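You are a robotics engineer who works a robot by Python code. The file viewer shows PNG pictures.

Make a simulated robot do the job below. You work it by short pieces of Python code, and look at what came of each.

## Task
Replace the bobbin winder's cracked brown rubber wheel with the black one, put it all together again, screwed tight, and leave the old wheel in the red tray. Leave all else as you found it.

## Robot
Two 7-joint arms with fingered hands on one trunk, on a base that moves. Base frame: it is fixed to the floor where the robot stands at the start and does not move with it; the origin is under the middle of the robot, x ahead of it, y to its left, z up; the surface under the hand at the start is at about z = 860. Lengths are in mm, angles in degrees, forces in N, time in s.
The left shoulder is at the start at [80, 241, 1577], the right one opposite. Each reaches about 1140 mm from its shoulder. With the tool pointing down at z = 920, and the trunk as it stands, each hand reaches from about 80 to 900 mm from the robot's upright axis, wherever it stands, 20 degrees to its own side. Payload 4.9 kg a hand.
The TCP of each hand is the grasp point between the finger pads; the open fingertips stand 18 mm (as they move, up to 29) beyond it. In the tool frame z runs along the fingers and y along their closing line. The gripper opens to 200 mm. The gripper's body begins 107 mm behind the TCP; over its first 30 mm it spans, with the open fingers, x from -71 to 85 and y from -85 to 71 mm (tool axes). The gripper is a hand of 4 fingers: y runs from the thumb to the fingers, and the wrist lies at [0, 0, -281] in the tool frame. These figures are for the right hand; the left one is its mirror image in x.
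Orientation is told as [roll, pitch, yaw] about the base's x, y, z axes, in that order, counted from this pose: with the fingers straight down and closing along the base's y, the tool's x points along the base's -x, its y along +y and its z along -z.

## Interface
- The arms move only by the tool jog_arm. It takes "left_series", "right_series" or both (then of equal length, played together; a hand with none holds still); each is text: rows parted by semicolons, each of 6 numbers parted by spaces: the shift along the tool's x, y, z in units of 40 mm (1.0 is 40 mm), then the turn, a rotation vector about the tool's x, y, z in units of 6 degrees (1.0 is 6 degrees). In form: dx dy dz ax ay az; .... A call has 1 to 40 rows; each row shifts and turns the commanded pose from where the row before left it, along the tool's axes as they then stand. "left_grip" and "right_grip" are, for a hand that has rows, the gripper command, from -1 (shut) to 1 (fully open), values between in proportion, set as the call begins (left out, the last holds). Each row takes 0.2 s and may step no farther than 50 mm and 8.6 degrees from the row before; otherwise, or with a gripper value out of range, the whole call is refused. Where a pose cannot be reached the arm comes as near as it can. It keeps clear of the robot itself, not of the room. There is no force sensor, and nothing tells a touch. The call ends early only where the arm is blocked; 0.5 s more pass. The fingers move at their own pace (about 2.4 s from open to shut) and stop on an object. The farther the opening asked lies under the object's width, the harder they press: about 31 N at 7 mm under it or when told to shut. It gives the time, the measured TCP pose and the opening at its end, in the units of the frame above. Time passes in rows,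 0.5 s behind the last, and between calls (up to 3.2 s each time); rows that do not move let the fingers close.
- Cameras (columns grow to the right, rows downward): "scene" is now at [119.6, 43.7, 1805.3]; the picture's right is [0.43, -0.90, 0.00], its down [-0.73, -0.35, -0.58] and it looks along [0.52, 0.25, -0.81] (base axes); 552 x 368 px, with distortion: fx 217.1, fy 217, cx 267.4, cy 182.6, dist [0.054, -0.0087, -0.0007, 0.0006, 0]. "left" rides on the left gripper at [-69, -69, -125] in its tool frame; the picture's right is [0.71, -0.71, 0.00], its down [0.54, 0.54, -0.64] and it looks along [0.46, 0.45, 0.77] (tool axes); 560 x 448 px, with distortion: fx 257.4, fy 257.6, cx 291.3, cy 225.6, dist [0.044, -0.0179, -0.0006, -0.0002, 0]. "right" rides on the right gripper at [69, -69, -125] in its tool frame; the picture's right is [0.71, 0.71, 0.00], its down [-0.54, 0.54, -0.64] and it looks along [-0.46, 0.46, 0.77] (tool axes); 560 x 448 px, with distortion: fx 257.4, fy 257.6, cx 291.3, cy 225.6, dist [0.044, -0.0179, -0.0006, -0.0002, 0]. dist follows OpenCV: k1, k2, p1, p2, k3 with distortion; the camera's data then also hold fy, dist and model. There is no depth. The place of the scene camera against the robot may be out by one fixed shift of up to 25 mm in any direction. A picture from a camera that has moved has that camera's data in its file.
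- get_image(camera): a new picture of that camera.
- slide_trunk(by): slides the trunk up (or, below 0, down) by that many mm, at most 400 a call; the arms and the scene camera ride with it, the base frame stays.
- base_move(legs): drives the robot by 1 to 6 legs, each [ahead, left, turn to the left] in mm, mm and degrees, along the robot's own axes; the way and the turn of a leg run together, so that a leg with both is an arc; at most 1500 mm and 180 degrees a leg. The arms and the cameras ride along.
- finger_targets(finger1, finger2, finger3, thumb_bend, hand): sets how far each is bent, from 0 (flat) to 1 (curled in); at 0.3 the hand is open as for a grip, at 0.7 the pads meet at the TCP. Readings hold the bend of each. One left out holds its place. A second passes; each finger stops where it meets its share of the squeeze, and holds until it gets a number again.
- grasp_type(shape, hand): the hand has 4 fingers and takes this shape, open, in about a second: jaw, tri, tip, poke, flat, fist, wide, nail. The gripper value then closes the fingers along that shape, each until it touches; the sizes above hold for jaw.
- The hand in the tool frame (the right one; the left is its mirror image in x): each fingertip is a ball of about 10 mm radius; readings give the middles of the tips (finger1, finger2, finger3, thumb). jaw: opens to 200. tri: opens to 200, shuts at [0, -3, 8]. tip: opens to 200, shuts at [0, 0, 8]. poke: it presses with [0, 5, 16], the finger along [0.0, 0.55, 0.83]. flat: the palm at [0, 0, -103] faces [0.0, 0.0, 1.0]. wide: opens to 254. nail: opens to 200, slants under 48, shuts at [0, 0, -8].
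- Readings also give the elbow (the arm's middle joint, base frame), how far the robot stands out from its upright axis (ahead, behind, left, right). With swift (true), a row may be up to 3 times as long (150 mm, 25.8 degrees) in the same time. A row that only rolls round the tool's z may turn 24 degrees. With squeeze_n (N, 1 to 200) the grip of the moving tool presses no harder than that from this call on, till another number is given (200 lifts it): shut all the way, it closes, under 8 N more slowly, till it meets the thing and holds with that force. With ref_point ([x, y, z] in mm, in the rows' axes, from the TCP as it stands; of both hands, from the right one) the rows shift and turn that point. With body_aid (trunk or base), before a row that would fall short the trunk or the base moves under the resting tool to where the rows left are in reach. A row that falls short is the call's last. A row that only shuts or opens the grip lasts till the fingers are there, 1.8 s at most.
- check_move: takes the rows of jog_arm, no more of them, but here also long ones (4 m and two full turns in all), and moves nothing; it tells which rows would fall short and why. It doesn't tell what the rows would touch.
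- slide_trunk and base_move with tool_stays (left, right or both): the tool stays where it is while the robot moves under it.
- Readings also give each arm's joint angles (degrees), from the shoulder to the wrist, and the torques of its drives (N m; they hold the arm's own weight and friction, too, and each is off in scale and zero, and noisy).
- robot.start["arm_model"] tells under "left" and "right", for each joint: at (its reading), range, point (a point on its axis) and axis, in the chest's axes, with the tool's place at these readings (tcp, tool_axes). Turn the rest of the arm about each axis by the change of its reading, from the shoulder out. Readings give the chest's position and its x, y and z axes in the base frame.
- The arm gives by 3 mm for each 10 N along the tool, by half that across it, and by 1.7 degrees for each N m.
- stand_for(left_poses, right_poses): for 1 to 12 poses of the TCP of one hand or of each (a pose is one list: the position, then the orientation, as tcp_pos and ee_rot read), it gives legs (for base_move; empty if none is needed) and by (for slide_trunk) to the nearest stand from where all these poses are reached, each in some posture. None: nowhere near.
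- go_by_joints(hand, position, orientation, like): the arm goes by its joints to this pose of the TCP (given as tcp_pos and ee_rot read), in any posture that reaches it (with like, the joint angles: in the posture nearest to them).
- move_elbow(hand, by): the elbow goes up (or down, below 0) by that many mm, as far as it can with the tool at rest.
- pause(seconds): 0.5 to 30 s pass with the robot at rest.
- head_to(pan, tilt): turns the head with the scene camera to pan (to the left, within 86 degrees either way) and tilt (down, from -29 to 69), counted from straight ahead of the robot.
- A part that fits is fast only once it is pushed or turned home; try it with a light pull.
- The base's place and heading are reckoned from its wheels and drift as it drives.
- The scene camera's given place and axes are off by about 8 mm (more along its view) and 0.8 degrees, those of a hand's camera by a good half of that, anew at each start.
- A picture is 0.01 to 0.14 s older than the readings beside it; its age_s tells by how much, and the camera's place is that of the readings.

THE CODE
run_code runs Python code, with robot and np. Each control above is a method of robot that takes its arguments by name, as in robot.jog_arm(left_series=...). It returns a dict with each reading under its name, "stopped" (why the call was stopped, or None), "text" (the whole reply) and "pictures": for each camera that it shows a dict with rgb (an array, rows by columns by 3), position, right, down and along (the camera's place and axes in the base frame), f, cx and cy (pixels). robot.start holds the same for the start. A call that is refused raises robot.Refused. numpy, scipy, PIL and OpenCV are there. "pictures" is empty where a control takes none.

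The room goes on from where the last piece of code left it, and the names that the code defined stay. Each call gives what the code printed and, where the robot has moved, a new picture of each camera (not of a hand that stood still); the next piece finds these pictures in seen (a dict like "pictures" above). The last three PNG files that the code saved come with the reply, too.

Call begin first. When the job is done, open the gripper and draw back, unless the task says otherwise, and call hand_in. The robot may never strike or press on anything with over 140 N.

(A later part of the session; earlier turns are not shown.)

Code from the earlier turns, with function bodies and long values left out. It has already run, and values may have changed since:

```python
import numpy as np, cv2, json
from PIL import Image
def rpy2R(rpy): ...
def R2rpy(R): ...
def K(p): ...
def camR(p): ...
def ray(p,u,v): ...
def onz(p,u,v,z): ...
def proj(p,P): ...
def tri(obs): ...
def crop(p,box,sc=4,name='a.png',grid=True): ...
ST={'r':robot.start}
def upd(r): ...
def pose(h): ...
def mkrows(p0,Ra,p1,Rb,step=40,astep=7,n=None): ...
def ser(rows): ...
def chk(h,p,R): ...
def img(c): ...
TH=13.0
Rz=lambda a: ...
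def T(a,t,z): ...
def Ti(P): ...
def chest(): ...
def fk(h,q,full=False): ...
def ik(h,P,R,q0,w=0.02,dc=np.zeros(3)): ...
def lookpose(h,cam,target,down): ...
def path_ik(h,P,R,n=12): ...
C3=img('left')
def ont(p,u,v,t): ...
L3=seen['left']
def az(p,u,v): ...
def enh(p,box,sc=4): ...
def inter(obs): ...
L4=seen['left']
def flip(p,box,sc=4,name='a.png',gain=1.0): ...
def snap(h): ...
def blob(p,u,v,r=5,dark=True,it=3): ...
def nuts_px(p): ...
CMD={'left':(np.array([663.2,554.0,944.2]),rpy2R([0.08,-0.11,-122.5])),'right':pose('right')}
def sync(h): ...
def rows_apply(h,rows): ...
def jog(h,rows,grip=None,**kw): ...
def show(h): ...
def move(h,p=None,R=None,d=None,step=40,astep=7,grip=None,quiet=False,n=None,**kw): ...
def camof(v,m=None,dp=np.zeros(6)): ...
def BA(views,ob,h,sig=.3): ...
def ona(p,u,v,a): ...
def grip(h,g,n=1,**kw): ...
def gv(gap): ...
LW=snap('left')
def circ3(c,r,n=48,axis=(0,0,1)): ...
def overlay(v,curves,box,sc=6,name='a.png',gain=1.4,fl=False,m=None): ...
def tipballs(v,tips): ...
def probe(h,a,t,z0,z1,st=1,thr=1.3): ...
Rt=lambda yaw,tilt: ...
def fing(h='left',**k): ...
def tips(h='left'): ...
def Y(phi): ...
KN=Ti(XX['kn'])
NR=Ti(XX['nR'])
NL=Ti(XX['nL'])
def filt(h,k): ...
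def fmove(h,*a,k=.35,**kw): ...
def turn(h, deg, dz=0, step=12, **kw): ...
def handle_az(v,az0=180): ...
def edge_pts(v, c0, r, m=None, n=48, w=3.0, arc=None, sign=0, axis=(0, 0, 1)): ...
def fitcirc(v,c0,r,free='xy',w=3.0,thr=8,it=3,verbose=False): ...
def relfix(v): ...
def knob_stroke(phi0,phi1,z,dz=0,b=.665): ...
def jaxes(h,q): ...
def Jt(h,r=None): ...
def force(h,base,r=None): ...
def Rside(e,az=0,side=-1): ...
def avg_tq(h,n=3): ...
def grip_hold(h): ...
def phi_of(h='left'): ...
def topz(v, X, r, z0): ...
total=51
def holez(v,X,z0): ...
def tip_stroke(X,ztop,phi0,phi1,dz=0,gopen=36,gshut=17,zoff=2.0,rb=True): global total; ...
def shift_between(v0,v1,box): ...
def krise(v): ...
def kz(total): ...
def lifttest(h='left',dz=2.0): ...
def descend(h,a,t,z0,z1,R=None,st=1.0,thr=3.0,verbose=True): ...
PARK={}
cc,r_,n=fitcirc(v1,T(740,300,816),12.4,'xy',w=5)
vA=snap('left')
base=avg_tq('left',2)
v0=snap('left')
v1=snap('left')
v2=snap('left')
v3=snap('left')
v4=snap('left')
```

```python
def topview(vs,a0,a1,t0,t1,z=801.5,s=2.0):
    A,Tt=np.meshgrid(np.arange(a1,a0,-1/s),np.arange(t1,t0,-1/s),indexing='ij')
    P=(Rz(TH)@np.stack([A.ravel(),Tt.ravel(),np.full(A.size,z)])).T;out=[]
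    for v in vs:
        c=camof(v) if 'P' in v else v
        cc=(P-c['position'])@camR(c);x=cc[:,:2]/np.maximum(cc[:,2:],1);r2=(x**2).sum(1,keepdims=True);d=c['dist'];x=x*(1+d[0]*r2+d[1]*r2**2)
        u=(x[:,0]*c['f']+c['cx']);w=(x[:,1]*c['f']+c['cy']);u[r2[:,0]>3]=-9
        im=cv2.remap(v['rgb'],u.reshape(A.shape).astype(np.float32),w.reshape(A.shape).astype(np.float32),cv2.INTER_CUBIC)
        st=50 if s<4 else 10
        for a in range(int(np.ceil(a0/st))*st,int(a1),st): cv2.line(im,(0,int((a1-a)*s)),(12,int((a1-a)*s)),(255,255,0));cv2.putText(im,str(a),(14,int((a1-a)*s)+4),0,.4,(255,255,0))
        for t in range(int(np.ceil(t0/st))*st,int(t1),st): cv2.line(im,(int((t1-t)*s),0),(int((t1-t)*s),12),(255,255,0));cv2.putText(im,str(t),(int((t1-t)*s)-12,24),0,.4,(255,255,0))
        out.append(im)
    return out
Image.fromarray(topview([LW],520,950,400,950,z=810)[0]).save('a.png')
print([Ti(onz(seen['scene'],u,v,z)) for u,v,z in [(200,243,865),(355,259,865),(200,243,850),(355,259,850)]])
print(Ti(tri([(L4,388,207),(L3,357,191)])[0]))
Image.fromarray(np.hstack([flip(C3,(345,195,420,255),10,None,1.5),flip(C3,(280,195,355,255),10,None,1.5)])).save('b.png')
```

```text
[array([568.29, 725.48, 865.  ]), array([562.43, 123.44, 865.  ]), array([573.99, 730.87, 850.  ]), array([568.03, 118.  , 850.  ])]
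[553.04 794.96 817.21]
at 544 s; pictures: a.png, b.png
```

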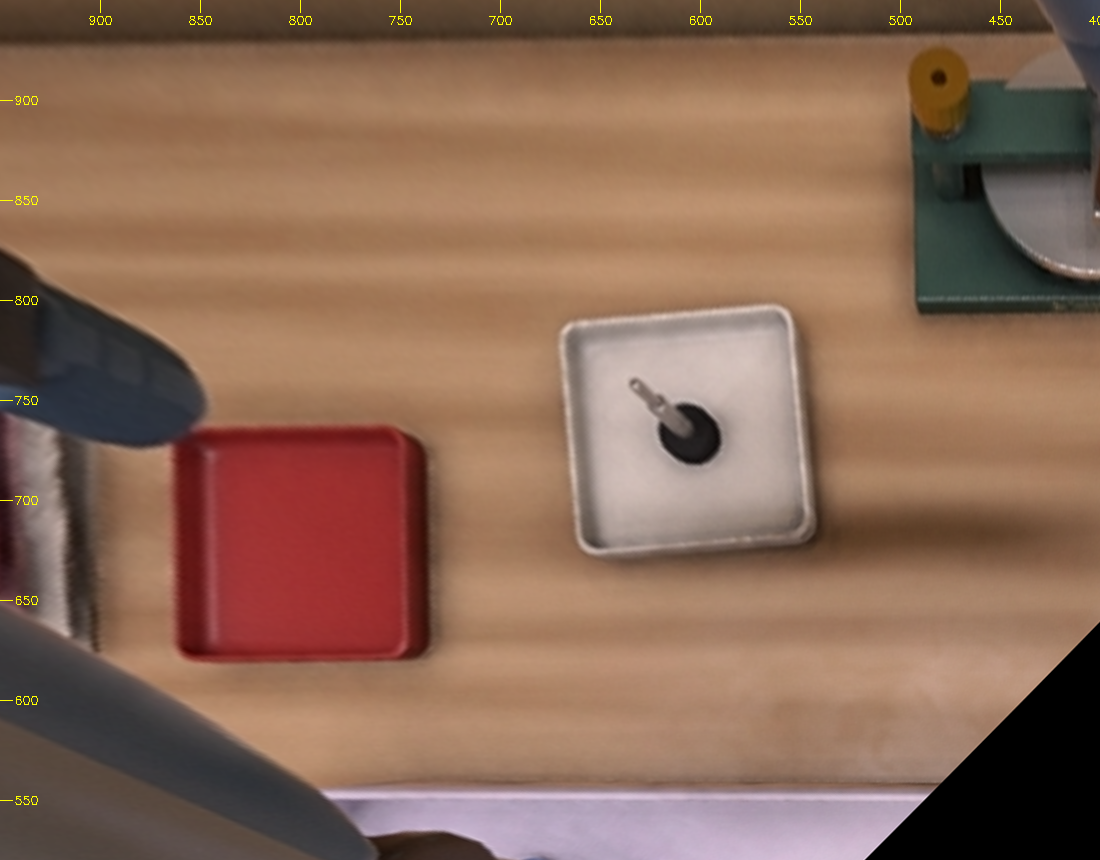

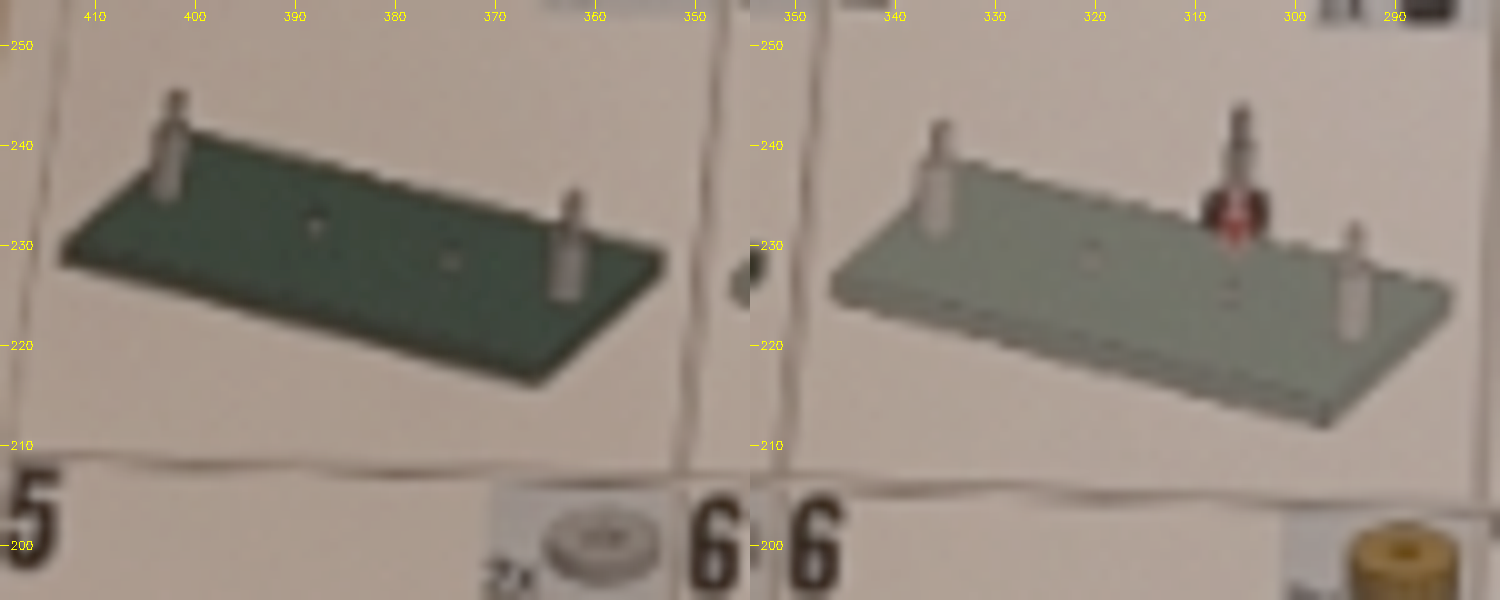

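```python
fmove('right',T(590,40,1010),Rt(-16,35))
fmove('left',T(675,355,900),Y(250))
fmove('left',T(675,355,835),Y(250),step=25)
z,hit,b=descend('left',675,355,823,817.5,st=1.1)
v0=snap('left')
if hit: move('left',T(675,355,z+1.2),quiet=True)
grip('left',gv(22));grip('left',gv(32));v1=snap('left')
move('left',T(675,355,870),step=12);v2=snap('left');PARK['crank']=(675,355)
Image.fromarray(np.hstack([overlay(x,[],(205,130,330,250),4,None) for x in (v0,v1,v2)])).save('a.png')
```

```text
right T [ 591.    39.2 1009.9] rot [19.0, -29.8, -20.9] err [ 1.  -0.8 -0.1] gap 0.1 J [ 16 -18  14 144  20 -94 -81] t 544.7
left T [674.1 356.5 900.5] rot [0.4, 0.2, -97.1] err [-0.9  1.5  0.5] gap 17.9 J [ 21  47 -88  98  47 -96  53] t 546.1
left T [674.5 355.6 836.1] rot [0.0, 0.2, -97.1] err [-0.5  0.6  1.1] gap 17.9 J [ 21  44 -91  91  44 -90  50] t 547.2
  z 821.9 meas [675.1 354.2 822.9] F [ 0.4 -0.1 -0.3]
  z 820.8 meas [675.3 354.5 820.8] F [-0.4 -0.  -0. ]
  z 819.7 meas [676.3 354.2 817.9] F [-0.4  0.1 -0.3]
  z 818.6 meas [675.9 355.3 818.4] F [0.2 0.2 0.3]
  z 817.5 meas [675.8 354.9 818.2] F [0.5 0.9 0.9]
left T [675.  355.2 869.6] rot [0.1, 0.1, -97.1] err [-0.   0.2 -0.4] gap 32.1 J [ 21  46 -90  94  45 -93  51] t 554.7
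at 555 s; pictures: scene, right, left, a.png
```

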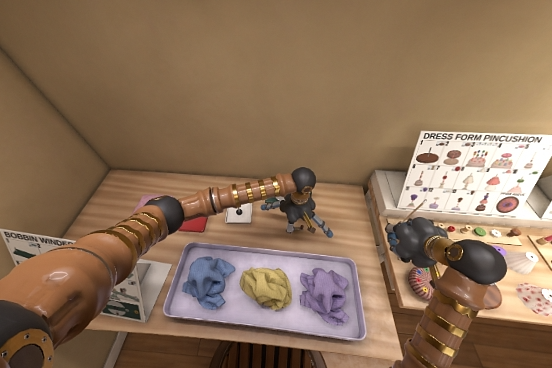

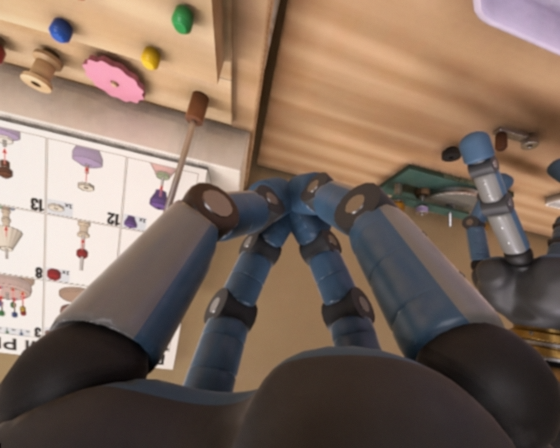

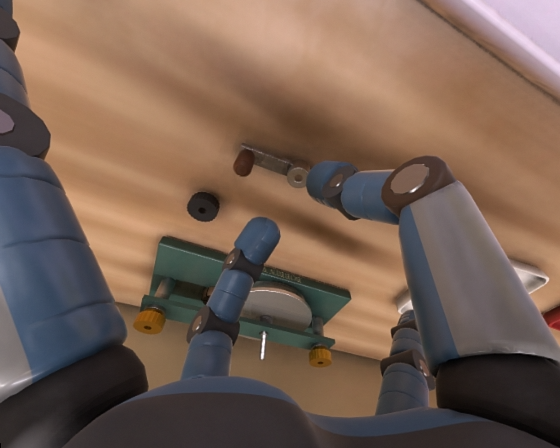

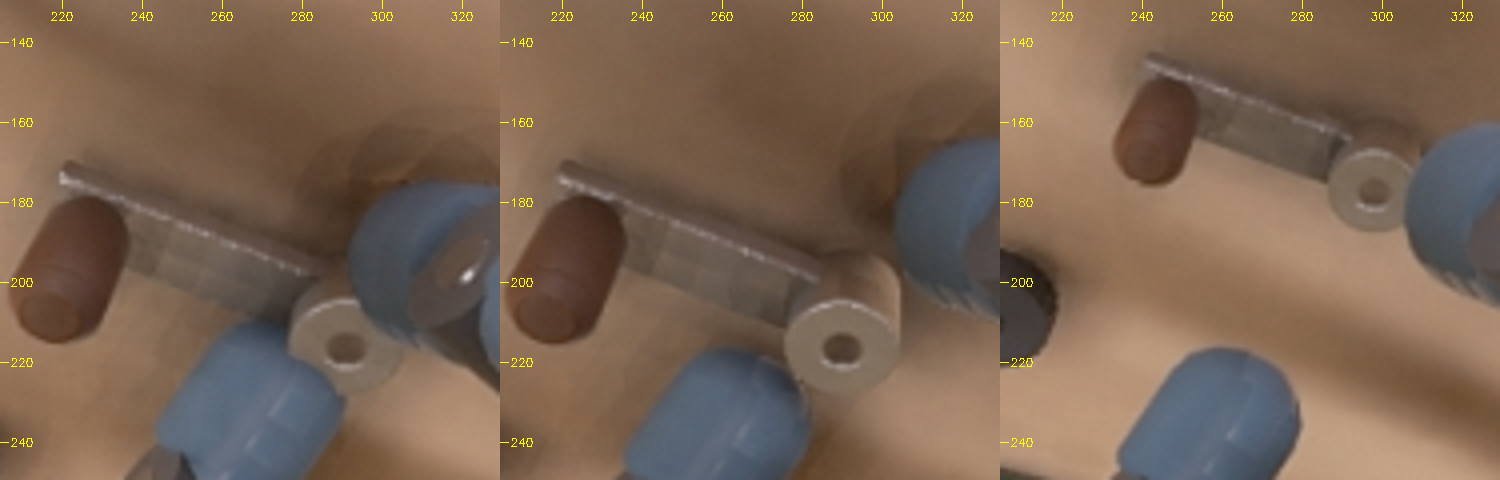

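```python
print(Ti(onz(camof(v1),290,216.5,817)),Ti(onz(camof(v2),298.3,177,817)),Ti(onz(camof(v1),222.5,208,836)),Ti(onz(camof(v2),238.5,170,836)))
print(Ti(onz(camof(v2),202,208.5,817.5)))
SP=np.array([850.6,341.0,866.])
grip('left',gv(36))
fmove('left',T(780,345,920),Y(255))
fmove('left',T(SP[0],SP[1],895),Y(250));v=snap('left')
cc,r_,n=fitcirc(v,T(*SP),10.5,'xyr',w=4);print(Ti(cc),r_,n)
print(relfix(v))
overlay(v,[circ3(cc,r_)],(230,130,350,250),8);
```

```text
[674.87 351.48 817.  ] [675.39 360.28 817.  ] [670.73 312.64 836.  ] [678.32 316.48 836.  ]
[737.04 300.11 817.5 ]
left T [782.4 345.1 920. ] rot [-0.3, -0.1, -92.1] err [2.4 0.1 0. ] gap 35.9 J [ 12  53 -79  80  52 -93  48] t 556.2
left T [851.  340.3 894. ] rot [0.0, -0.1, -96.8] err [ 0.4 -0.7 -1. ] gap 35.9 J [  5  57 -76  62  55 -85  34] t 557.8
[850.56 339.79 866.  ] 10.245717446972165 38
[(array([-0.3, -1. ,  0. ]), 23)]
at 558 s; pictures: scene, left, a.png
```

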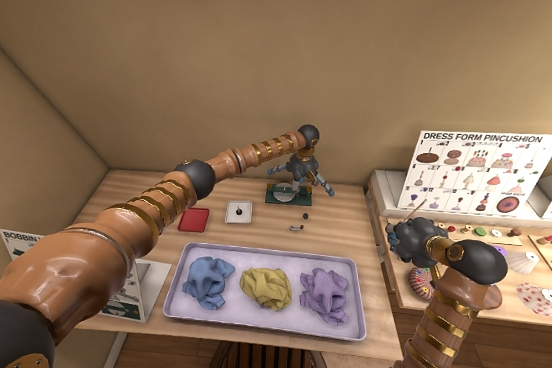

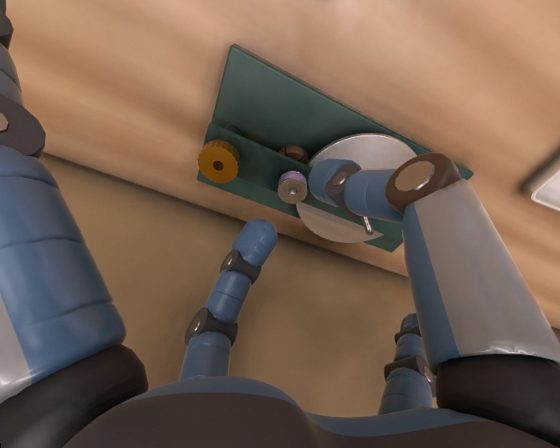

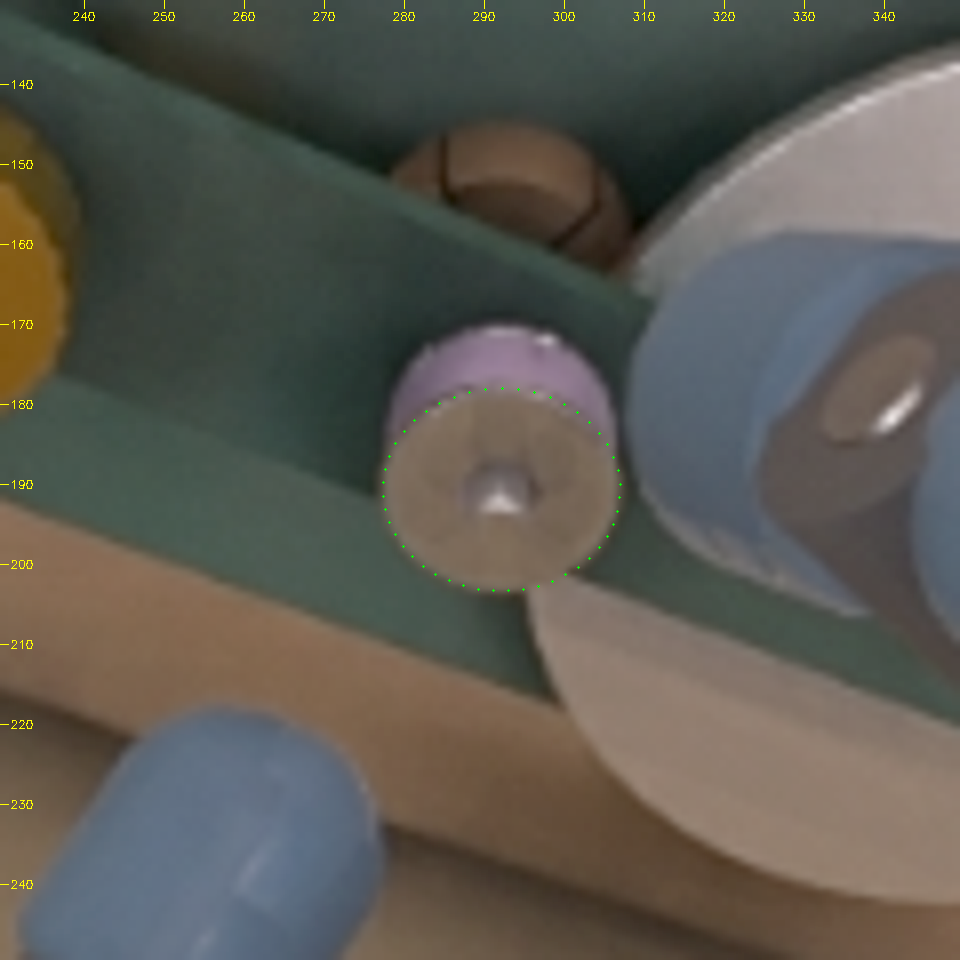

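```python
SP=np.array([850.7,340.6,866.])
fmove('left',T(SP[0],SP[1],868.5),Y(250),step=10)
fmove('left',T(SP[0],SP[1],868.5),Y(250));base=avg_tq('left',2);v0=snap('left')
grip('left',gv(14));grip('left',gv(14),1);show('left');tips();print(force('left',base));v1=snap('left');BOB_OFF=dict(cmd=CMD['left'],pic=v1)
for i in range(4):
    move('left',d=[0,0,2]);print(force('left',base))
v2=snap('left')
Image.fromarray(np.hstack([overlay(x,[],(230,140,355,260),4,None) for x in (v0,v1,v2)])).save('a.png')
```

```text
left T [850.  341.9 867.2] rot [0.0, -0.1, -96.8] err [-0.7  1.3 -1.3] gap 35.9 J [  4  56 -76  59  54 -83  33] t 559.4
left T [849.8 341.7 867. ] rot [0.0, -0.1, -96.8] err [-0.9  1.1 -1.5] gap 35.9 J [  4  56 -76  59  54 -83  33] t 559.7
left T [850.1 341.6 867.1] rot [0.0, -0.1, -96.8] err [-0.3  0.6 -0.9] gap 18.1 J [  4  56 -76  59  54 -83  33] t 562.1
tips [[-137.7, -0.5, -6.0], [0.0, 16.5, 7.3], [132.0, 0.3, -2.3], [-0.2, -15.8, 7.2]] tq [-0.86, 34.78, 8.79, 8.05, -0.13, 0.04, 0.39]
(array([-0.4,  0. ,  0.3]), np.float64(0.1))
left T [850.  341.  870.2] rot [0.0, -0.1, -96.8] err [-0.4  0.1  0.2] gap 18.1 J [  4  56 -78  59  55 -82  34] t 562.8
(array([0.2, 0.1, 0.3]), np.float64(0.13))
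left T [849.3 341.9 871.1] rot [0.0, -0.1, -96.8] err [-1.1  0.9 -0.9] gap 18.3 J [  4  56 -77  59  55 -83  34] t 563.5
(array([ 0. , -0. , -1.3]), np.float64(0.12))
left T [849.4 341.2 873.9] rot [0.0, -0.1, -96.8] err [-1.   0.2 -0.1] gap 18.3 J [  4  57 -77  60  55 -83  34] t 564.1
(array([ 0.2,  0.2, -0.2]), np.float64(0.01))
left T [851.2 340.8 875.2] rot [0.0, -0.1, -96.8] err [ 0.8 -0.2 -0.8] gap 18.3 J [  4  57 -77  60  55 -83  34] t 564.5
(array([0.3, 0. , 0.2]), np.float64(-0.0))
at 565 s; pictures: scene, left, a.png
```

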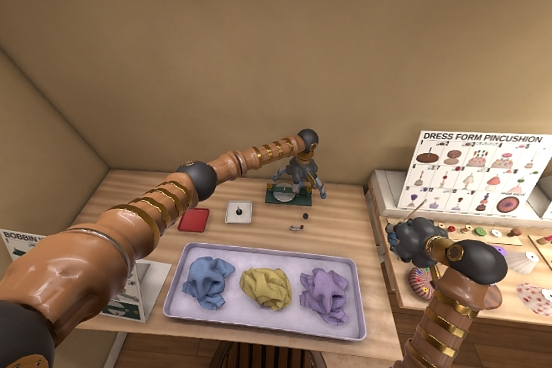

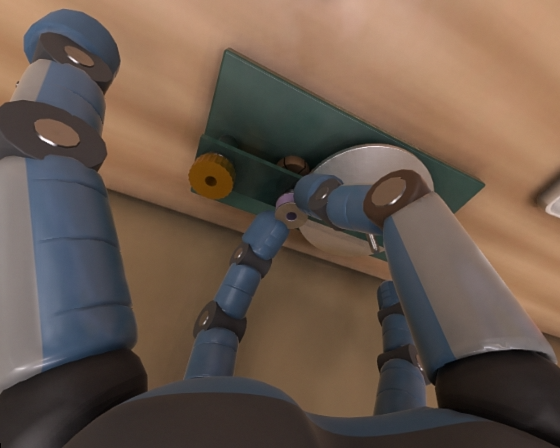

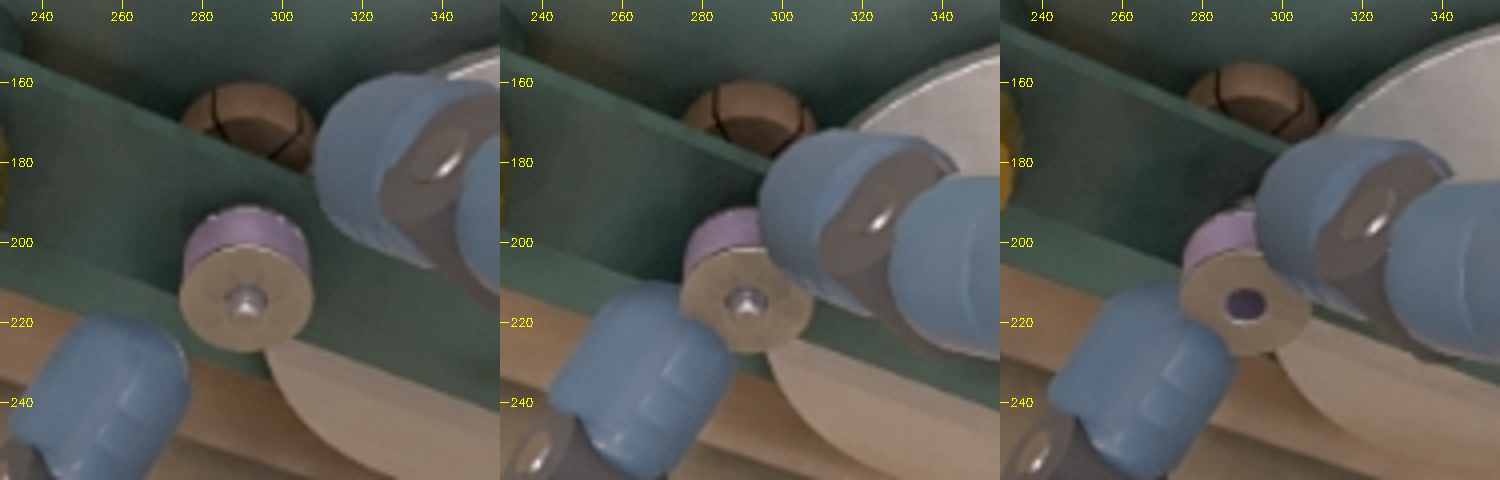

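```python
move('left',d=[0,0,14],step=4,quiet=True);v3=snap('left')
move('left',d=[0,0,20],step=10,quiet=True)
fmove('left',T(745,240,900),Y(270))
fmove('left',T(745,240,835),Y(270),step=25)
z,hit,b=descend('left',745,240,823,819.6,st=1.1)
v0=snap('left')
grip('left',gv(22),squeeze_n=200);grip('left',gv(26));grip('left',gv(36));v1=snap('left')
move('left',T(745,240,870),step=12);v2=snap('left');PARK['bobbin']=(745,240)
print(Ti(fitcirc(v1,T(745,240,814.5),10.25,w=5)[0]),Ti(fitcirc(v2,T(745,240,814.5),10.25,w=5)[0]))
Image.fromarray(np.hstack([overlay(x,[],(245,140,340,250),4,None) for x in (v3,v0,v1,v2)])).save('a.png')
```

```text
left T [746.2 237.1 900.9] rot [0.2, 0.0, -77.4] err [ 1.2 -2.9  0.9] gap 18.3 J [ -2  52 -74  72  50 -91  68] t 567.7
left T [744.3 240.1 834.6] rot [-0.1, 0.1, -76.9] err [-0.7  0.1 -0.4] gap 18.3 J [ -4  50 -76  65  48 -84  65] t 569.0
  z 821.9 meas [745.5 240.1 822. ] F [-0.2  0.1 -1.1]
  z 820.8 meas [746.2 241.1 820.8] F [-0.3  0.3 -0.6]
  z 819.7 meas [744.7 240.5 819.6] F [ 0.   0.4 -0.8]
left T [745.1 241.1 870.4] rot [-0.1, 0.1, -76.9] err [0.1 1.1 0.4] gap 35.9 J [ -2  51 -75  69  49 -88  67] t 576.0
[744.78 239.47 814.5 ] [745.54 239.21 814.5 ]
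at 576 s; pictures: scene, left, a.png
```

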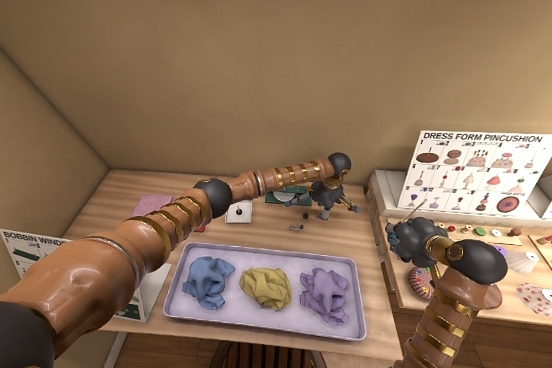

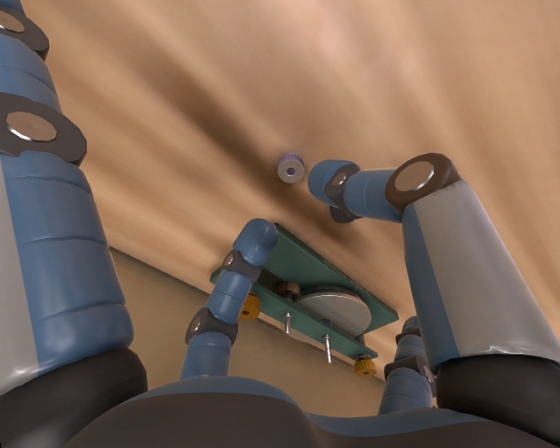

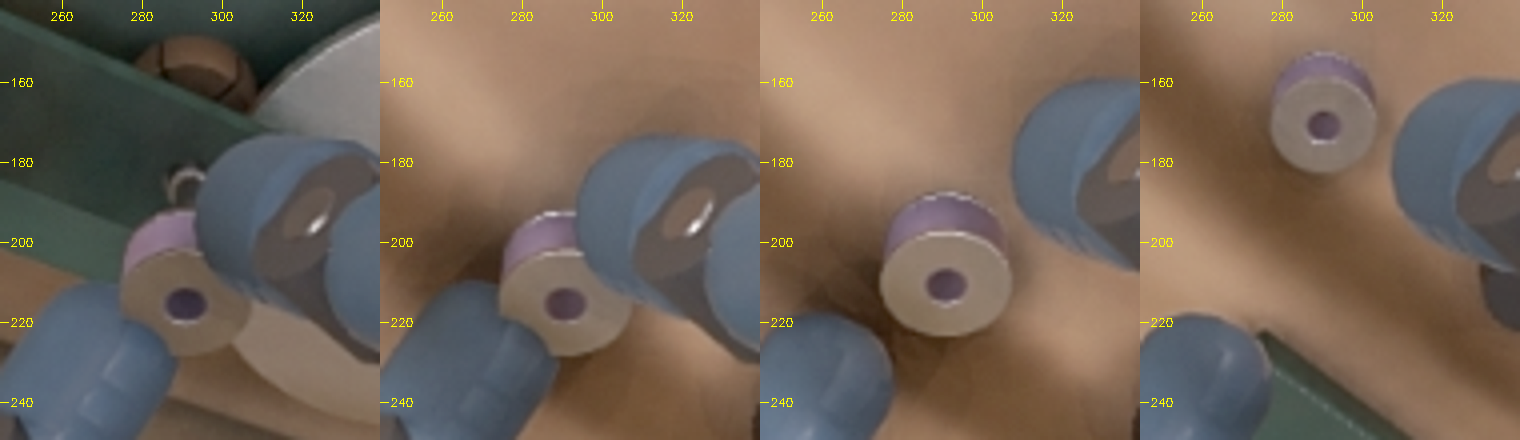

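```python
fmove('left',T(740,380,930),Y(270))
upd(robot.grasp_type(shape='jaw',hand='left'));grip('left',gv(38));grip('left',gv(38),3);tips()
fmove('left',T(780,471,920),Y(190))
fmove('left',T(NL[0],NL[1],900),Y(120));v=snap('left');print(relfix(v))
fmove('left',T(NL[0],NL[1],871),Y(120),step=10)
fmove('left',T(NL[0],NL[1],871),Y(120));base=avg_tq('left',2);v0=snap('left');print(relfix(v0))
grip('left',gv(19));grip('left',gv(19),1);show('left');tips();print(force('left',base));v1=snap('left')
for i in range(6):
    r=turn('left',8);print(r['left_fingertips'],force('left',base))
v2=snap('left')
Image.fromarray(np.hstack([overlay(x,[],(230,140,355,260),4,None) for x in (v0,v1,v2)])).save('a.png')
```

```text
left T [740.3 380.4 931.9] rot [0.0, 0.0, -76.9] err [0.3 0.4 1.9] gap 35.9 J [ 20  49 -80  92  48 -98  65] t 577.4
tips [[-28.0, -0.1, 8.2], [0.1, 28.5, 7.5], [28.1, 0.0, 7.4], [0.0, -29.0, 8.1]] tq [-0.04, 26.42, 10.58, 10.0, 0.09, 0.05, 0.47]
left T [780.4 470.3 920.3] rot [-0.1, 0.2, -157.0] err [ 0.4 -0.7  0.3] gap 37.8 J [ 30  61 -95  90  61 -86 -17] t 586.0
left T [849.4 470.9 901. ] rot [0.3, 0.3, 132.6] err [ 0.  -0.7  1. ] gap 37.8 J [ 23  68 -99  75  71 -76 -94] t 588.7
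[(array([-0.3, -0.1,  0. ]), 30)]
left T [848.5 472.5 869.3] rot [-0.1, -0.1, 132.9] err [-0.8  0.9 -1.7] gap 37.8 J [  22   66 -100   72   69  -74  -95] t 589.6
left T [850.  471.1 871.3] rot [-0.2, -0.1, 132.9] err [ 0.6 -0.5  0.3] gap 37.8 J [  21   67 -100   72   70  -74  -94] t 590.2
[(array([-0.3,  1.3,  0. ]), 19)]
left T [848.9 471.8 868.8] rot [-0.2, -0.1, 132.9] err [-0.7  0.4 -2.3] gap 24.3 J [  21   67 -100   72   70  -74  -94] t 593.4
tips [[-19.4, -0.2, 6.1], [-0.7, 18.0, 6.4], [17.7, 0.1, 6.6], [-0.1, -18.9, 6.8]] tq [-1.66, 37.79, 15.67, 6.18, 0.01, 0.38, 0.36]
(array([ 0.1,  1.7, -9.3]), np.float64(0.1))
[[-18.6, -0.9, 6.2], [-1.5, 18.1, 6.2], [17.0, 1.1, 6.4], [-0.1, -18.9, 6.8]] (array([  2.4,   1.3, -10.3]), np.float64(-0.15))
[[-18.6, -0.9, 6.2], [-1.5, 18.1, 6.2], [16.9, 0.0, 5.7], [-0.1, -18.9, 6.8]] (array([ 1.2,  1.4, -8.5]), np.float64(0.02))
[[-18.6, -0.9, 6.2], [-0.2, 17.9, 5.8], [16.9, 0.0, 5.7], [-0.1, -18.9, 6.8]] (array([ 2.7,  1.6, -8.7]), np.float64(-0.03))
[[-18.9, 0.0, 5.4], [-0.2, 17.9, 5.8], [16.9, 0.0, 5.7], [-0.1, -18.9, 6.8]] (array([ 3.5,  1.6, -9.9]), np.float64(-0.14))
[[-18.9, 0.0, 5.4], [1.4, 18.3, 6.5], [17.6, -1.4, 6.5], [-0.1, -18.9, 6.8]] (array([ 2.7,  1.8, -9.2]), np.float64(-0.01))
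[[-18.9, 0.0, 5.4], [1.4, 18.3, 6.5], [17.6, -1.4, 6.5], [-0.1, -18.9, 6.8]] (array([ 3. ,  1.6, -9.8]), np.float64(0.09))
at 597 s; pictures: scene, left, a.png
```

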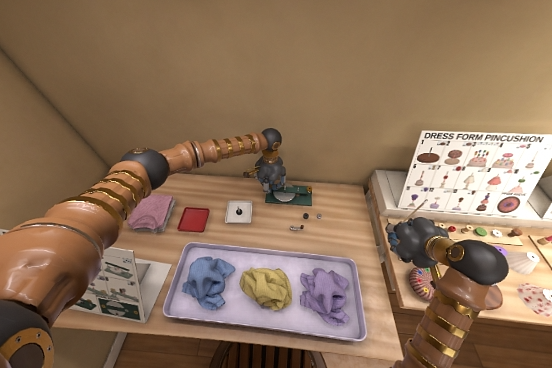

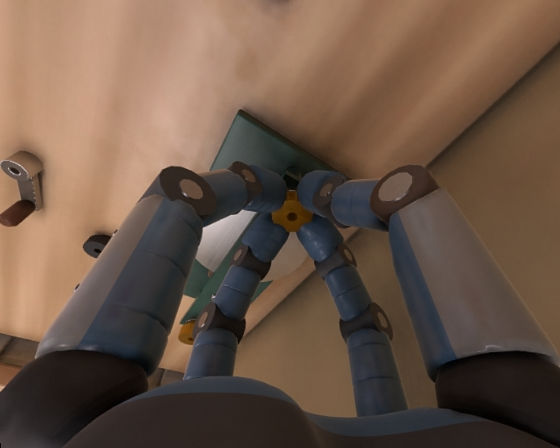

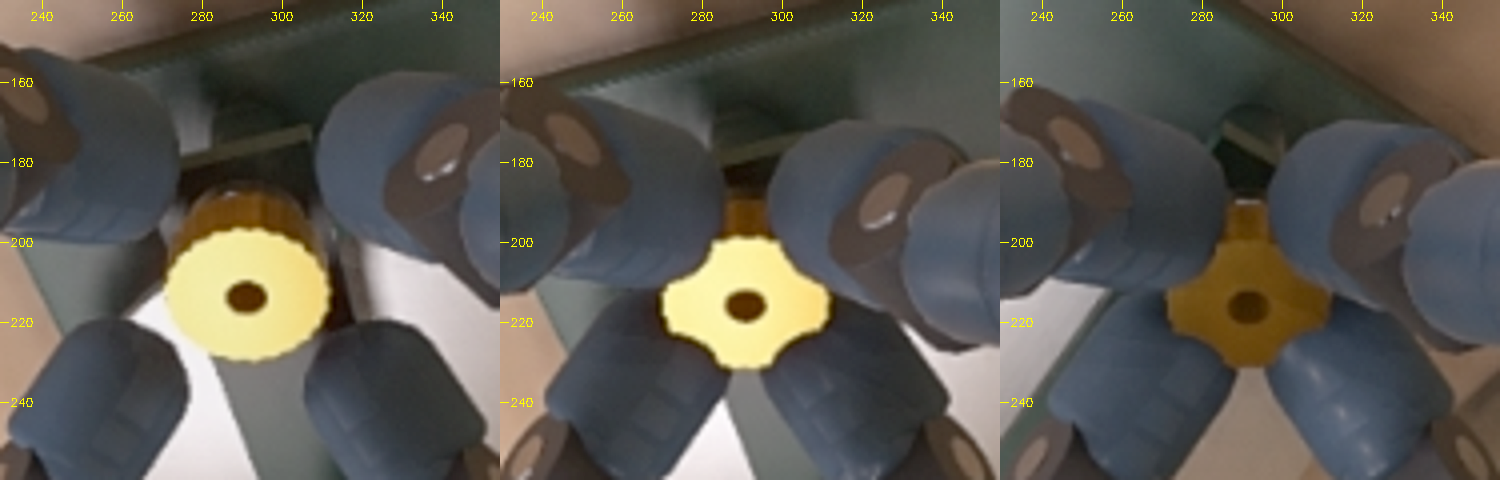

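```python
def jaw_stroke(X,ztop,phi0,phi1,gopen=37,gshut=20,zoff=1.5,chunks=3,stop_free=True,pitch=1.0):
    global total
    if phi0 is not None:
        grip('left',gv(gopen))
        turn('left',phi0-phi_of(),step=22);filt('left',.3)
        fmove('left',T(X[0],X[1],ztop+zoff),Y(phi0),quiet=True)
        ST['base']=avg_tq('left',2)
        v=snap('left');z=holez(v,X,ztop)
        grip('left',gv(gshut));grip('left',gv(gshut),1)
        print('top %.1f (exp %.1f)'%(z,ztop),'F0',force('left',ST['base'])[0],end=' ')
    d=(phi1-phi_of())/chunks
    for c in range(chunks):
        rr=turn('left',d,dz=d/360*pitch,step=14);total+=d
        print('| %d dz %.1f'%(total,rr['left_tcp_pos'][2]-CMD['left'][0][2]),np.round(np.array(rr['left_fingertips'])[:,2].mean(),1),rr['left_joint torques'][1],end=' ')
    print()
total=48;ST['base']=base
jaw_stroke(NL,870.3,None,335)
F,v0,v1=lifttest();move('left',d=[0,0,-2],quiet=True)
for i in range(3):
    jaw_stroke(NL,870.3+total/360,115,335)
    F,v0,v1=lifttest()
    if F[2]>-2: break
    move('left',d=[0,0,-2],quiet=True)
```

```text
| 103 dz -1.6 6.1 33.77 | 159 dz -1.5 5.9 32.42 | 215 dz -0.2 6.4 32.48 
lift: dz 0.4 F [ 0.1  0.2 -3. ] part shift [ 0.04 -0.46] tips [[-0.2, 17.9, 6.5], [0.1, -17.6, 6.7]]
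top 870.3 (exp 870.9) F0 [ 1.1  1.2 -4.4] | 288 dz -0.9 6.0 33.9 | 361 dz -1.7 6.0 33.78 | 434 dz -1.7 6.0 31.91 
lift: dz 0.2 F [ 0.6 -0.4 -1.5] part shift [ 0.02 -0.  ] tips [[0.4, 17.9, 4.6], [0.5, -19.0, 7.3]]
at 616 s; pictures: scene, left
```

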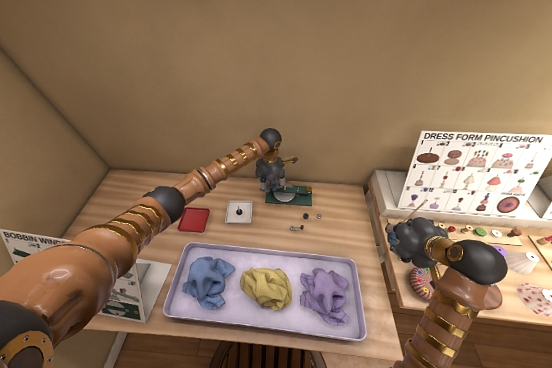

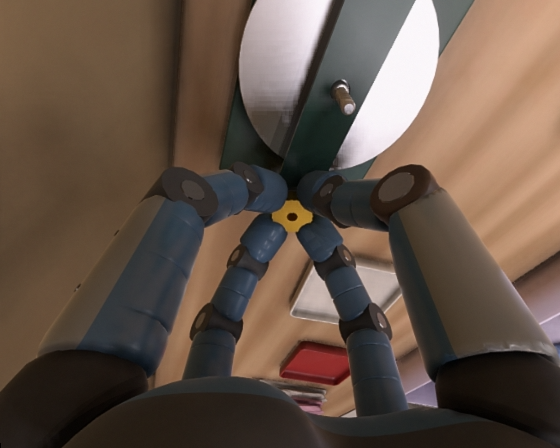

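```python
move('left',d=[0,0,-2],quiet=True)
def isfree(dz=3.0):
    F,v0,v1=lifttest(dz=dz);s=shift_between(v0,v1,(255,60,400,150));print('   scene shift',s)
    e=ST['r']['left_tcp_pos'][2]-CMD['left'][0][2]
    free=(-s[1]>1.4 and e>-1.6)
    if not free: move('left',d=[0,0,-dz],quiet=True)
    return free
for i in range(7):
    jaw_stroke(NL,870.3+total/360,115,335)
    if total>1300 and isfree(): print('FREE');break
```

```text
top 872.0 (exp 871.5) F0 [-1.3  1.9 -3.8] | 508 dz -1.6 5.6 32.72 | 581 dz -1.7 5.6 28.72 | 654 dz -2.6 5.6 31.22 
top 871.1 (exp 872.1) F0 [-0.7  0.8 -5.6] | 728 dz -1.8 6.8 36.08 | 801 dz -2.7 6.3 31.61 | 874 dz -2.4 6.5 30.85 
top 871.5 (exp 872.7) F0 [ 1.6  0.3 -4.2] | 948 dz -4.3 6.5 32.95 | 1021 dz -1.6 6.5 32.01 | 1094 dz -1.6 6.4 32.99 
top 871.7 (exp 873.3) F0 [ 0.1  0.9 -8.4] | 1168 dz -1.9 6.2 36.35 | 1241 dz -2.0 6.4 32.79 | 1314 dz -2.1 6.4 33.15 
lift: dz 0.4 F [ 1.6 -0.2 -3.9] part shift [-0.2  -0.53] tips [[0.2, 17.6, 5.9], [-0.8, -19.3, 7.4]]
   scene shift [-0.32 -0.42]
top 873.0 (exp 874.0) F0 [-0.8  1.2  0.6] | 1388 dz -1.2 8.2 33.1 | 1461 dz -1.1 8.0 32.28 | 1534 dz -1.7 7.5 31.1 
lift: dz 3.4 F [ 1.  -1.4 -0.3] part shift [-0.12 -0.27] tips [[-1.2, 19.1, 7.3], [-0.1, -18.9, 6.7]]
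   scene shift [-1.59 -0.2 ]
top 873.0 (exp 874.6) F0 [ 0.1  0.1 -0.6] | 1607 dz -0.8 7.3 31.56 | 1681 dz 0.3 7.2 30.3 | 1754 dz -0.1 7.2 30.58 
lift: dz 2.7 F [ 0.6 -1.  -0.5] part shift [ 0.12 -0.63] tips [[-0.2, 19.6, 6.9], [-0.1, -18.6, 8.2]]
   scene shift [-1.31 -0.45]
top 872.6 (exp 875.2) F0 [-0.   0.9 -1.8] | 1827 dz -1.4 6.3 32.59 | 1901 dz -1.2 6.8 31.37 | 1974 dz -1.8 6.5 30.29 
lift: dz 4.0 F [ 0.3 -3.  -0. ] part shift [ 0.28 -0.29] tips [[-0.3, 18.9, 6.7], [-0.5, -18.7, 6.6]]
   scene shift [-2.32  0.43]
at 710 s; pictures: scene, left
```

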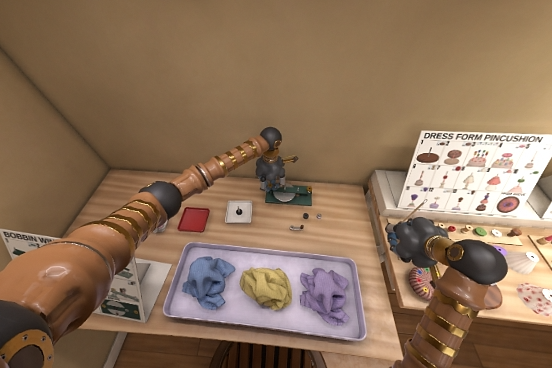

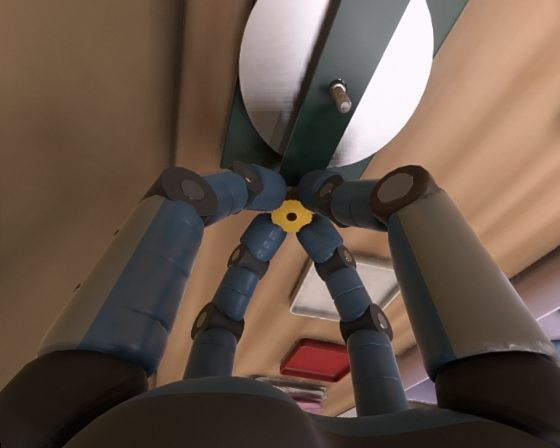

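```python
NUTL_OFF=dict(cmd=CMD['left'],pic=snap('left'))
b=avg_tq('left',2)
for i in range(4):
    move('left',d=[0,0,4],step=2);print(force('left',b))
    if ST['r']['left_tcp_pos'][2]-CMD['left'][0][2]<-3: break
v0=snap('left')
move('left',d=[0,0,20],step=10);v1=snap('left')
Image.fromarray(np.hstack([overlay(x,[],(245,140,340,250),5,None) for x in (v0,v1)])).save('a.png')
```

```text
left T [849.9 470.7 880.7] rot [0.2, -0.1, -11.7] err [ 0.7 -1.2 -0.5] gap 23.6 J [ 21  49 -74  73  47 -90 111] t 711.1
(array([ 0.2, -0.5, -0.2]), np.float64(0.03))
left T [849.4 471.  883.1] rot [0.2, -0.1, -11.7] err [ 0.2 -0.9 -2.1] gap 23.6 J [ 21  50 -74  74  47 -91 111] t 711.7
(array([ 0.1, -1.1,  0.4]), np.float64(0.08))
left T [849.6 471.7 887.7] rot [0.2, -0.1, -11.7] err [ 0.4 -0.2 -1.5] gap 23.6 J [ 21  50 -74  74  47 -91 111] t 712.4
(array([-0. , -1. ,  0.1]), np.float64(0.04))
left T [850.5 471.7 892.1] rot [0.2, -0.1, -11.7] err [ 1.3 -0.2 -1.1] gap 23.6 J [ 21  50 -74  74  47 -92 111] t 713.1
(array([ 0.3, -0.6,  0.4]), np.float64(0.06))
left T [850.1 471.  912.3] rot [0.2, -0.1, -11.7] err [ 0.9 -0.8 -0.9] gap 23.5 J [ 21  50 -73  76  47 -94 112] t 714.0
at 714 s; pictures: scene, left, a.png
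```

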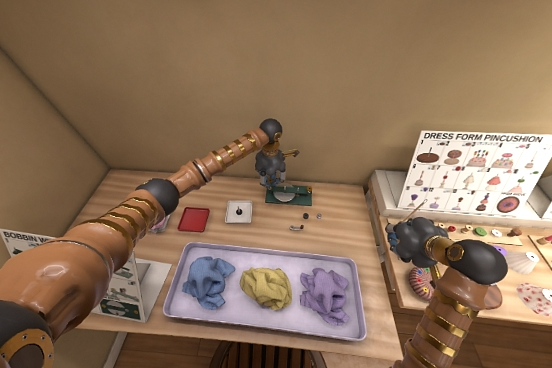

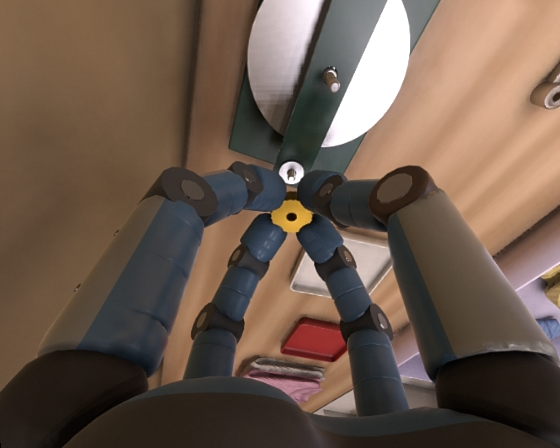

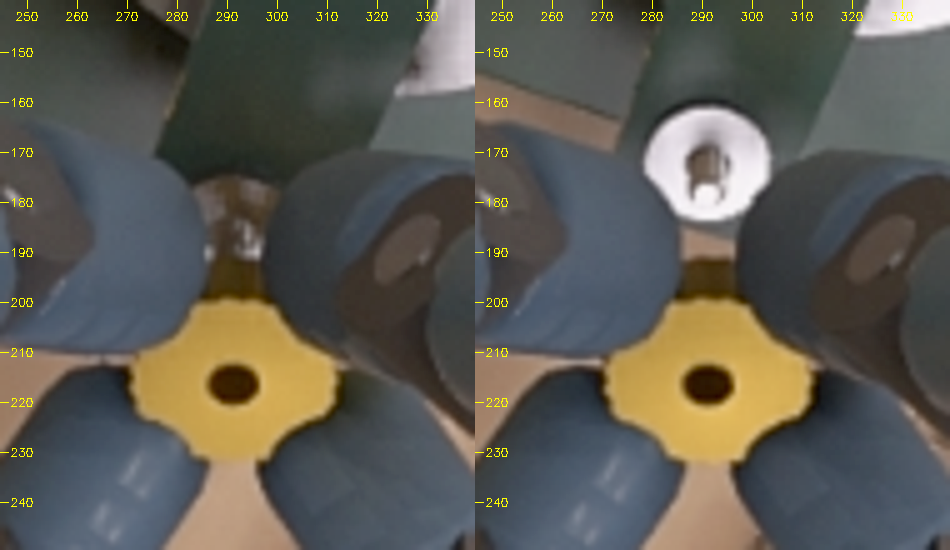

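```python
def park(name,a,t,phi,zend,gaps,rtop,ztop):
    fmove('left',T(a,t,900),Y(phi))
    fmove('left',T(a,t,zend+15),Y(phi),step=25)
    z,hit,b=descend('left',a,t,zend+3.3,zend,st=1.1)
    if hit: move('left',T(a,t,z+1.5),quiet=True)
    for g in gaps: grip('left',gv(g))
    v1=snap('left')
    move('left',T(a,t,zend+50),step=12);v2=snap('left')
    c1=Ti(fitcirc(v1,T(a,t,ztop),rtop,w=5)[0]);c2=Ti(fitcirc(v2,T(a,t,ztop),rtop,w=5)[0]);print(name,c1,c2);PARK[name]=c2
    return v1,v2
move('left',T(780,420,915),Y(300))
v1,v2=park('nutL',675,250,225,819.8,(27,31,38),12.7,818)
fmove('left',T(780,290,915),Y(190))
fmove('left',T(NR[0],NR[1],900),Y(120));v=snap('left');print(relfix(v))
Image.fromarray(np.hstack([overlay(x,[],(245,140,340,250),5,None) for x in (v1,v2,v)])).save('a.png')
```

```text
left T [781.6 420.1 914.1] rot [0.2, -0.1, -46.9] err [ 1.6  0.1 -0.9] gap 23.4 J [ 22  51 -82  86  50 -94  89] t 715.4
left T [676.6 248.6 898.6] rot [0.4, 0.1, -121.6] err [ 1.6 -1.4 -1.4] gap 23.6 J [  5  58 -92  85  58 -86  37] t 718.1
left T [674.8 248.4 832.7] rot [-0.3, 0.1, -122.0] err [-0.2 -1.6 -2.1] gap 23.2 J [  3  55 -94  78  56 -80  34] t 719.2
  z 822.0 meas [675.1 249.3 821.6] F [-0.3  0.1  0.9]
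  z 820.9 meas [676.  250.5 820. ] F [ 0.4 -0.  -0.1]
  z 819.8 meas [674.9 251.1 820. ] F [-0.5  0.3  2.1]
left T [674.9 251.9 869.2] rot [-0.1, 0.1, -122.0] err [-0.1  1.9 -0.6] gap 37.8 J [  4  56 -92  83  57 -84  36] t 725.9
nutL [674.2  250.14 818.  ] [675.02 251.63 818.  ]
left T [779.9 290.  914.2] rot [-0.1, -0.1, -156.8] err [-0.1 -0.  -0.8] gap 37.8 J [  5  65 -92  74  66 -81 -10] t 727.6
left T [851.7 289.1 900.3] rot [0.2, 0.0, 132.8] err [ 0.4 -0.4  0.3] gap 37.8 J [ -1  69 -94  55  75 -74 -91] t 730.2
[(array([-2. , -0.1,  0. ]), 23)]
at 730 s; pictures: scene, left, a.png
```

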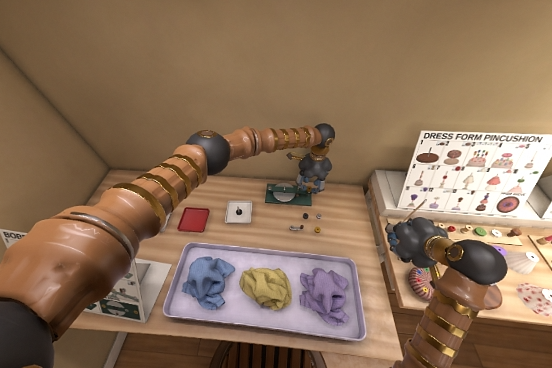

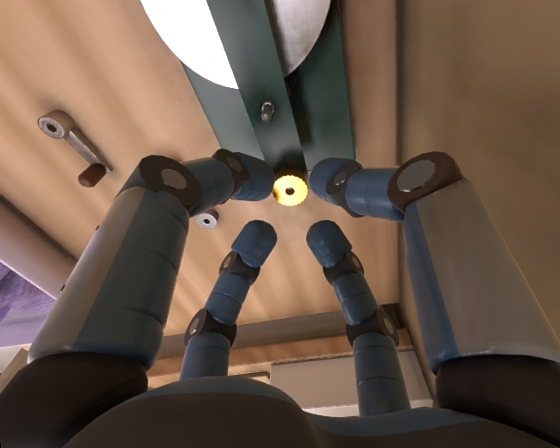

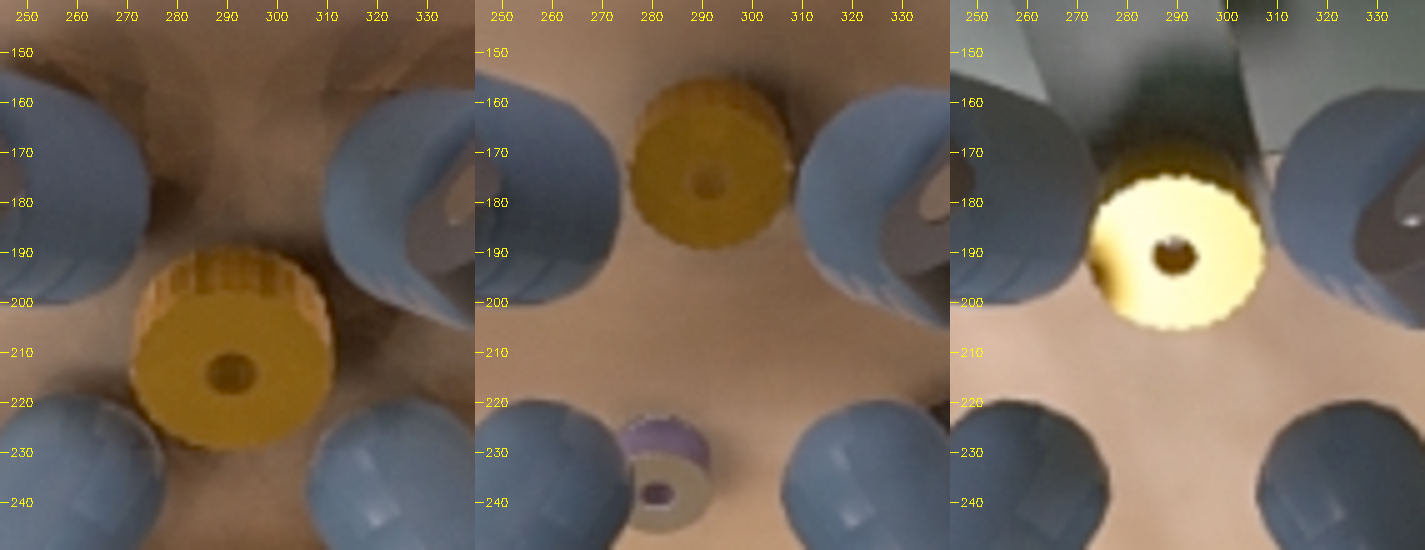

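```python
def rel_hand(v,X,ztop,r,w=4):
    cc,_,n=fitcirc(v,T(X[0],X[1],ztop),r,w=w);d=Ti(cc-v['P'])
    # offset of the part from the tool axis
    zax=Ti(v['R'][:,2]);d=d-zax*(d[2]/zax[2]);return d[:2],n,Ti(cc)
fmove('left',T(NR[0]-1,NR[1],871.5),Y(120),step=10)
fmove('left',T(NR[0]-1,NR[1],871.5),Y(120));v0=snap('left');print(rel_hand(v0,NR,870.5,12.7))
NR2=NR.copy();NR2[0]-=1
ST['base']=avg_tq('left',2)
grip('left',gv(19));grip('left',gv(19),1);show('left');tips();print(force('left',ST['base']))
total=0
for i in range(6):
    r=turn('left',8);total+=8;print(r['left_fingertips'],force('left',ST['base']))
jaw_stroke(NR2,870.3,None,335)
```

```text
left T [850.1 290.  871.1] rot [0.2, 0.1, 132.9] err [-0.1  0.5 -0.4] gap 37.8 J [ -3  67 -96  52  75 -72 -92] t 731.2
left T [850.2 290.1 871.2] rot [0.1, 0.3, 133.1] err [ 0.   0.6 -0.3] gap 37.8 J [ -3  67 -96  52  75 -72 -92] t 731.6
(array([0.07, 0.21]), 22, array([850.31, 290.28, 870.5 ]))
left T [850.6 290.  870.5] rot [0.2, 0.4, 133.0] err [ 0.4  0.3 -0.9] gap 22.3 J [ -3  67 -96  52  75 -72 -92] t 734.4
tips [[-18.1, 0.0, 7.4], [0.3, 18.8, 7.2], [19.1, -0.3, 8.0], [-0.4, -17.8, 6.4]] tq [0.72, 38.54, 9.62, 2.17, -0.7, -0.56, 0.47]
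(array([-0.8, -2.9, -1.5]), np.float64(-0.0))
[[-19.3, -0.5, 6.8], [-0.6, 19.3, 6.8], [18.6, 1.4, 6.6], [-0.4, -17.8, 6.4]] (array([-0.1, -4.3, -2.5]), np.float64(-0.05))
[[-17.4, 0.4, 7.0], [0.1, 19.3, 7.3], [18.5, 1.4, 7.8], [-0.4, -17.8, 6.4]] (array([-0.4, -3.8, -2.3]), np.float64(0.02))
[[-17.4, 0.4, 7.0], [0.1, 19.3, 7.3], [19.5, -0.7, 7.0], [-0.4, -17.8, 6.4]] (array([-0.6, -4.5, -2.5]), np.float64(-0.05))
[[-17.4, 0.4, 7.0], [0.1, 19.3, 7.3], [19.5, -0.7, 7.0], [-0.4, -17.8, 6.4]] (array([-0.9, -2.1, -1.4]), np.float64(0.09))
[[-17.4, 0.4, 7.0], [0.1, 19.3, 7.3], [19.5, -0.7, 7.0], [-0.4, -17.8, 6.4]] (array([-0.5, -1.9, -1.3]), np.float64(-0.0))
[[-18.1, 1.5, 6.7], [0.9, 17.7, 6.8], [19.5, -0.7, 7.0], [-0.4, -17.8, 6.4]] (array([-0. , -3. , -1.6]), np.float64(0.01))
| 103 dz 0.6 6.8 40.28 | 159 dz 0.1 6.9 37.46 | 214 dz 0.2 6.7 38.11
at 742 s; pictures: scene, left
```

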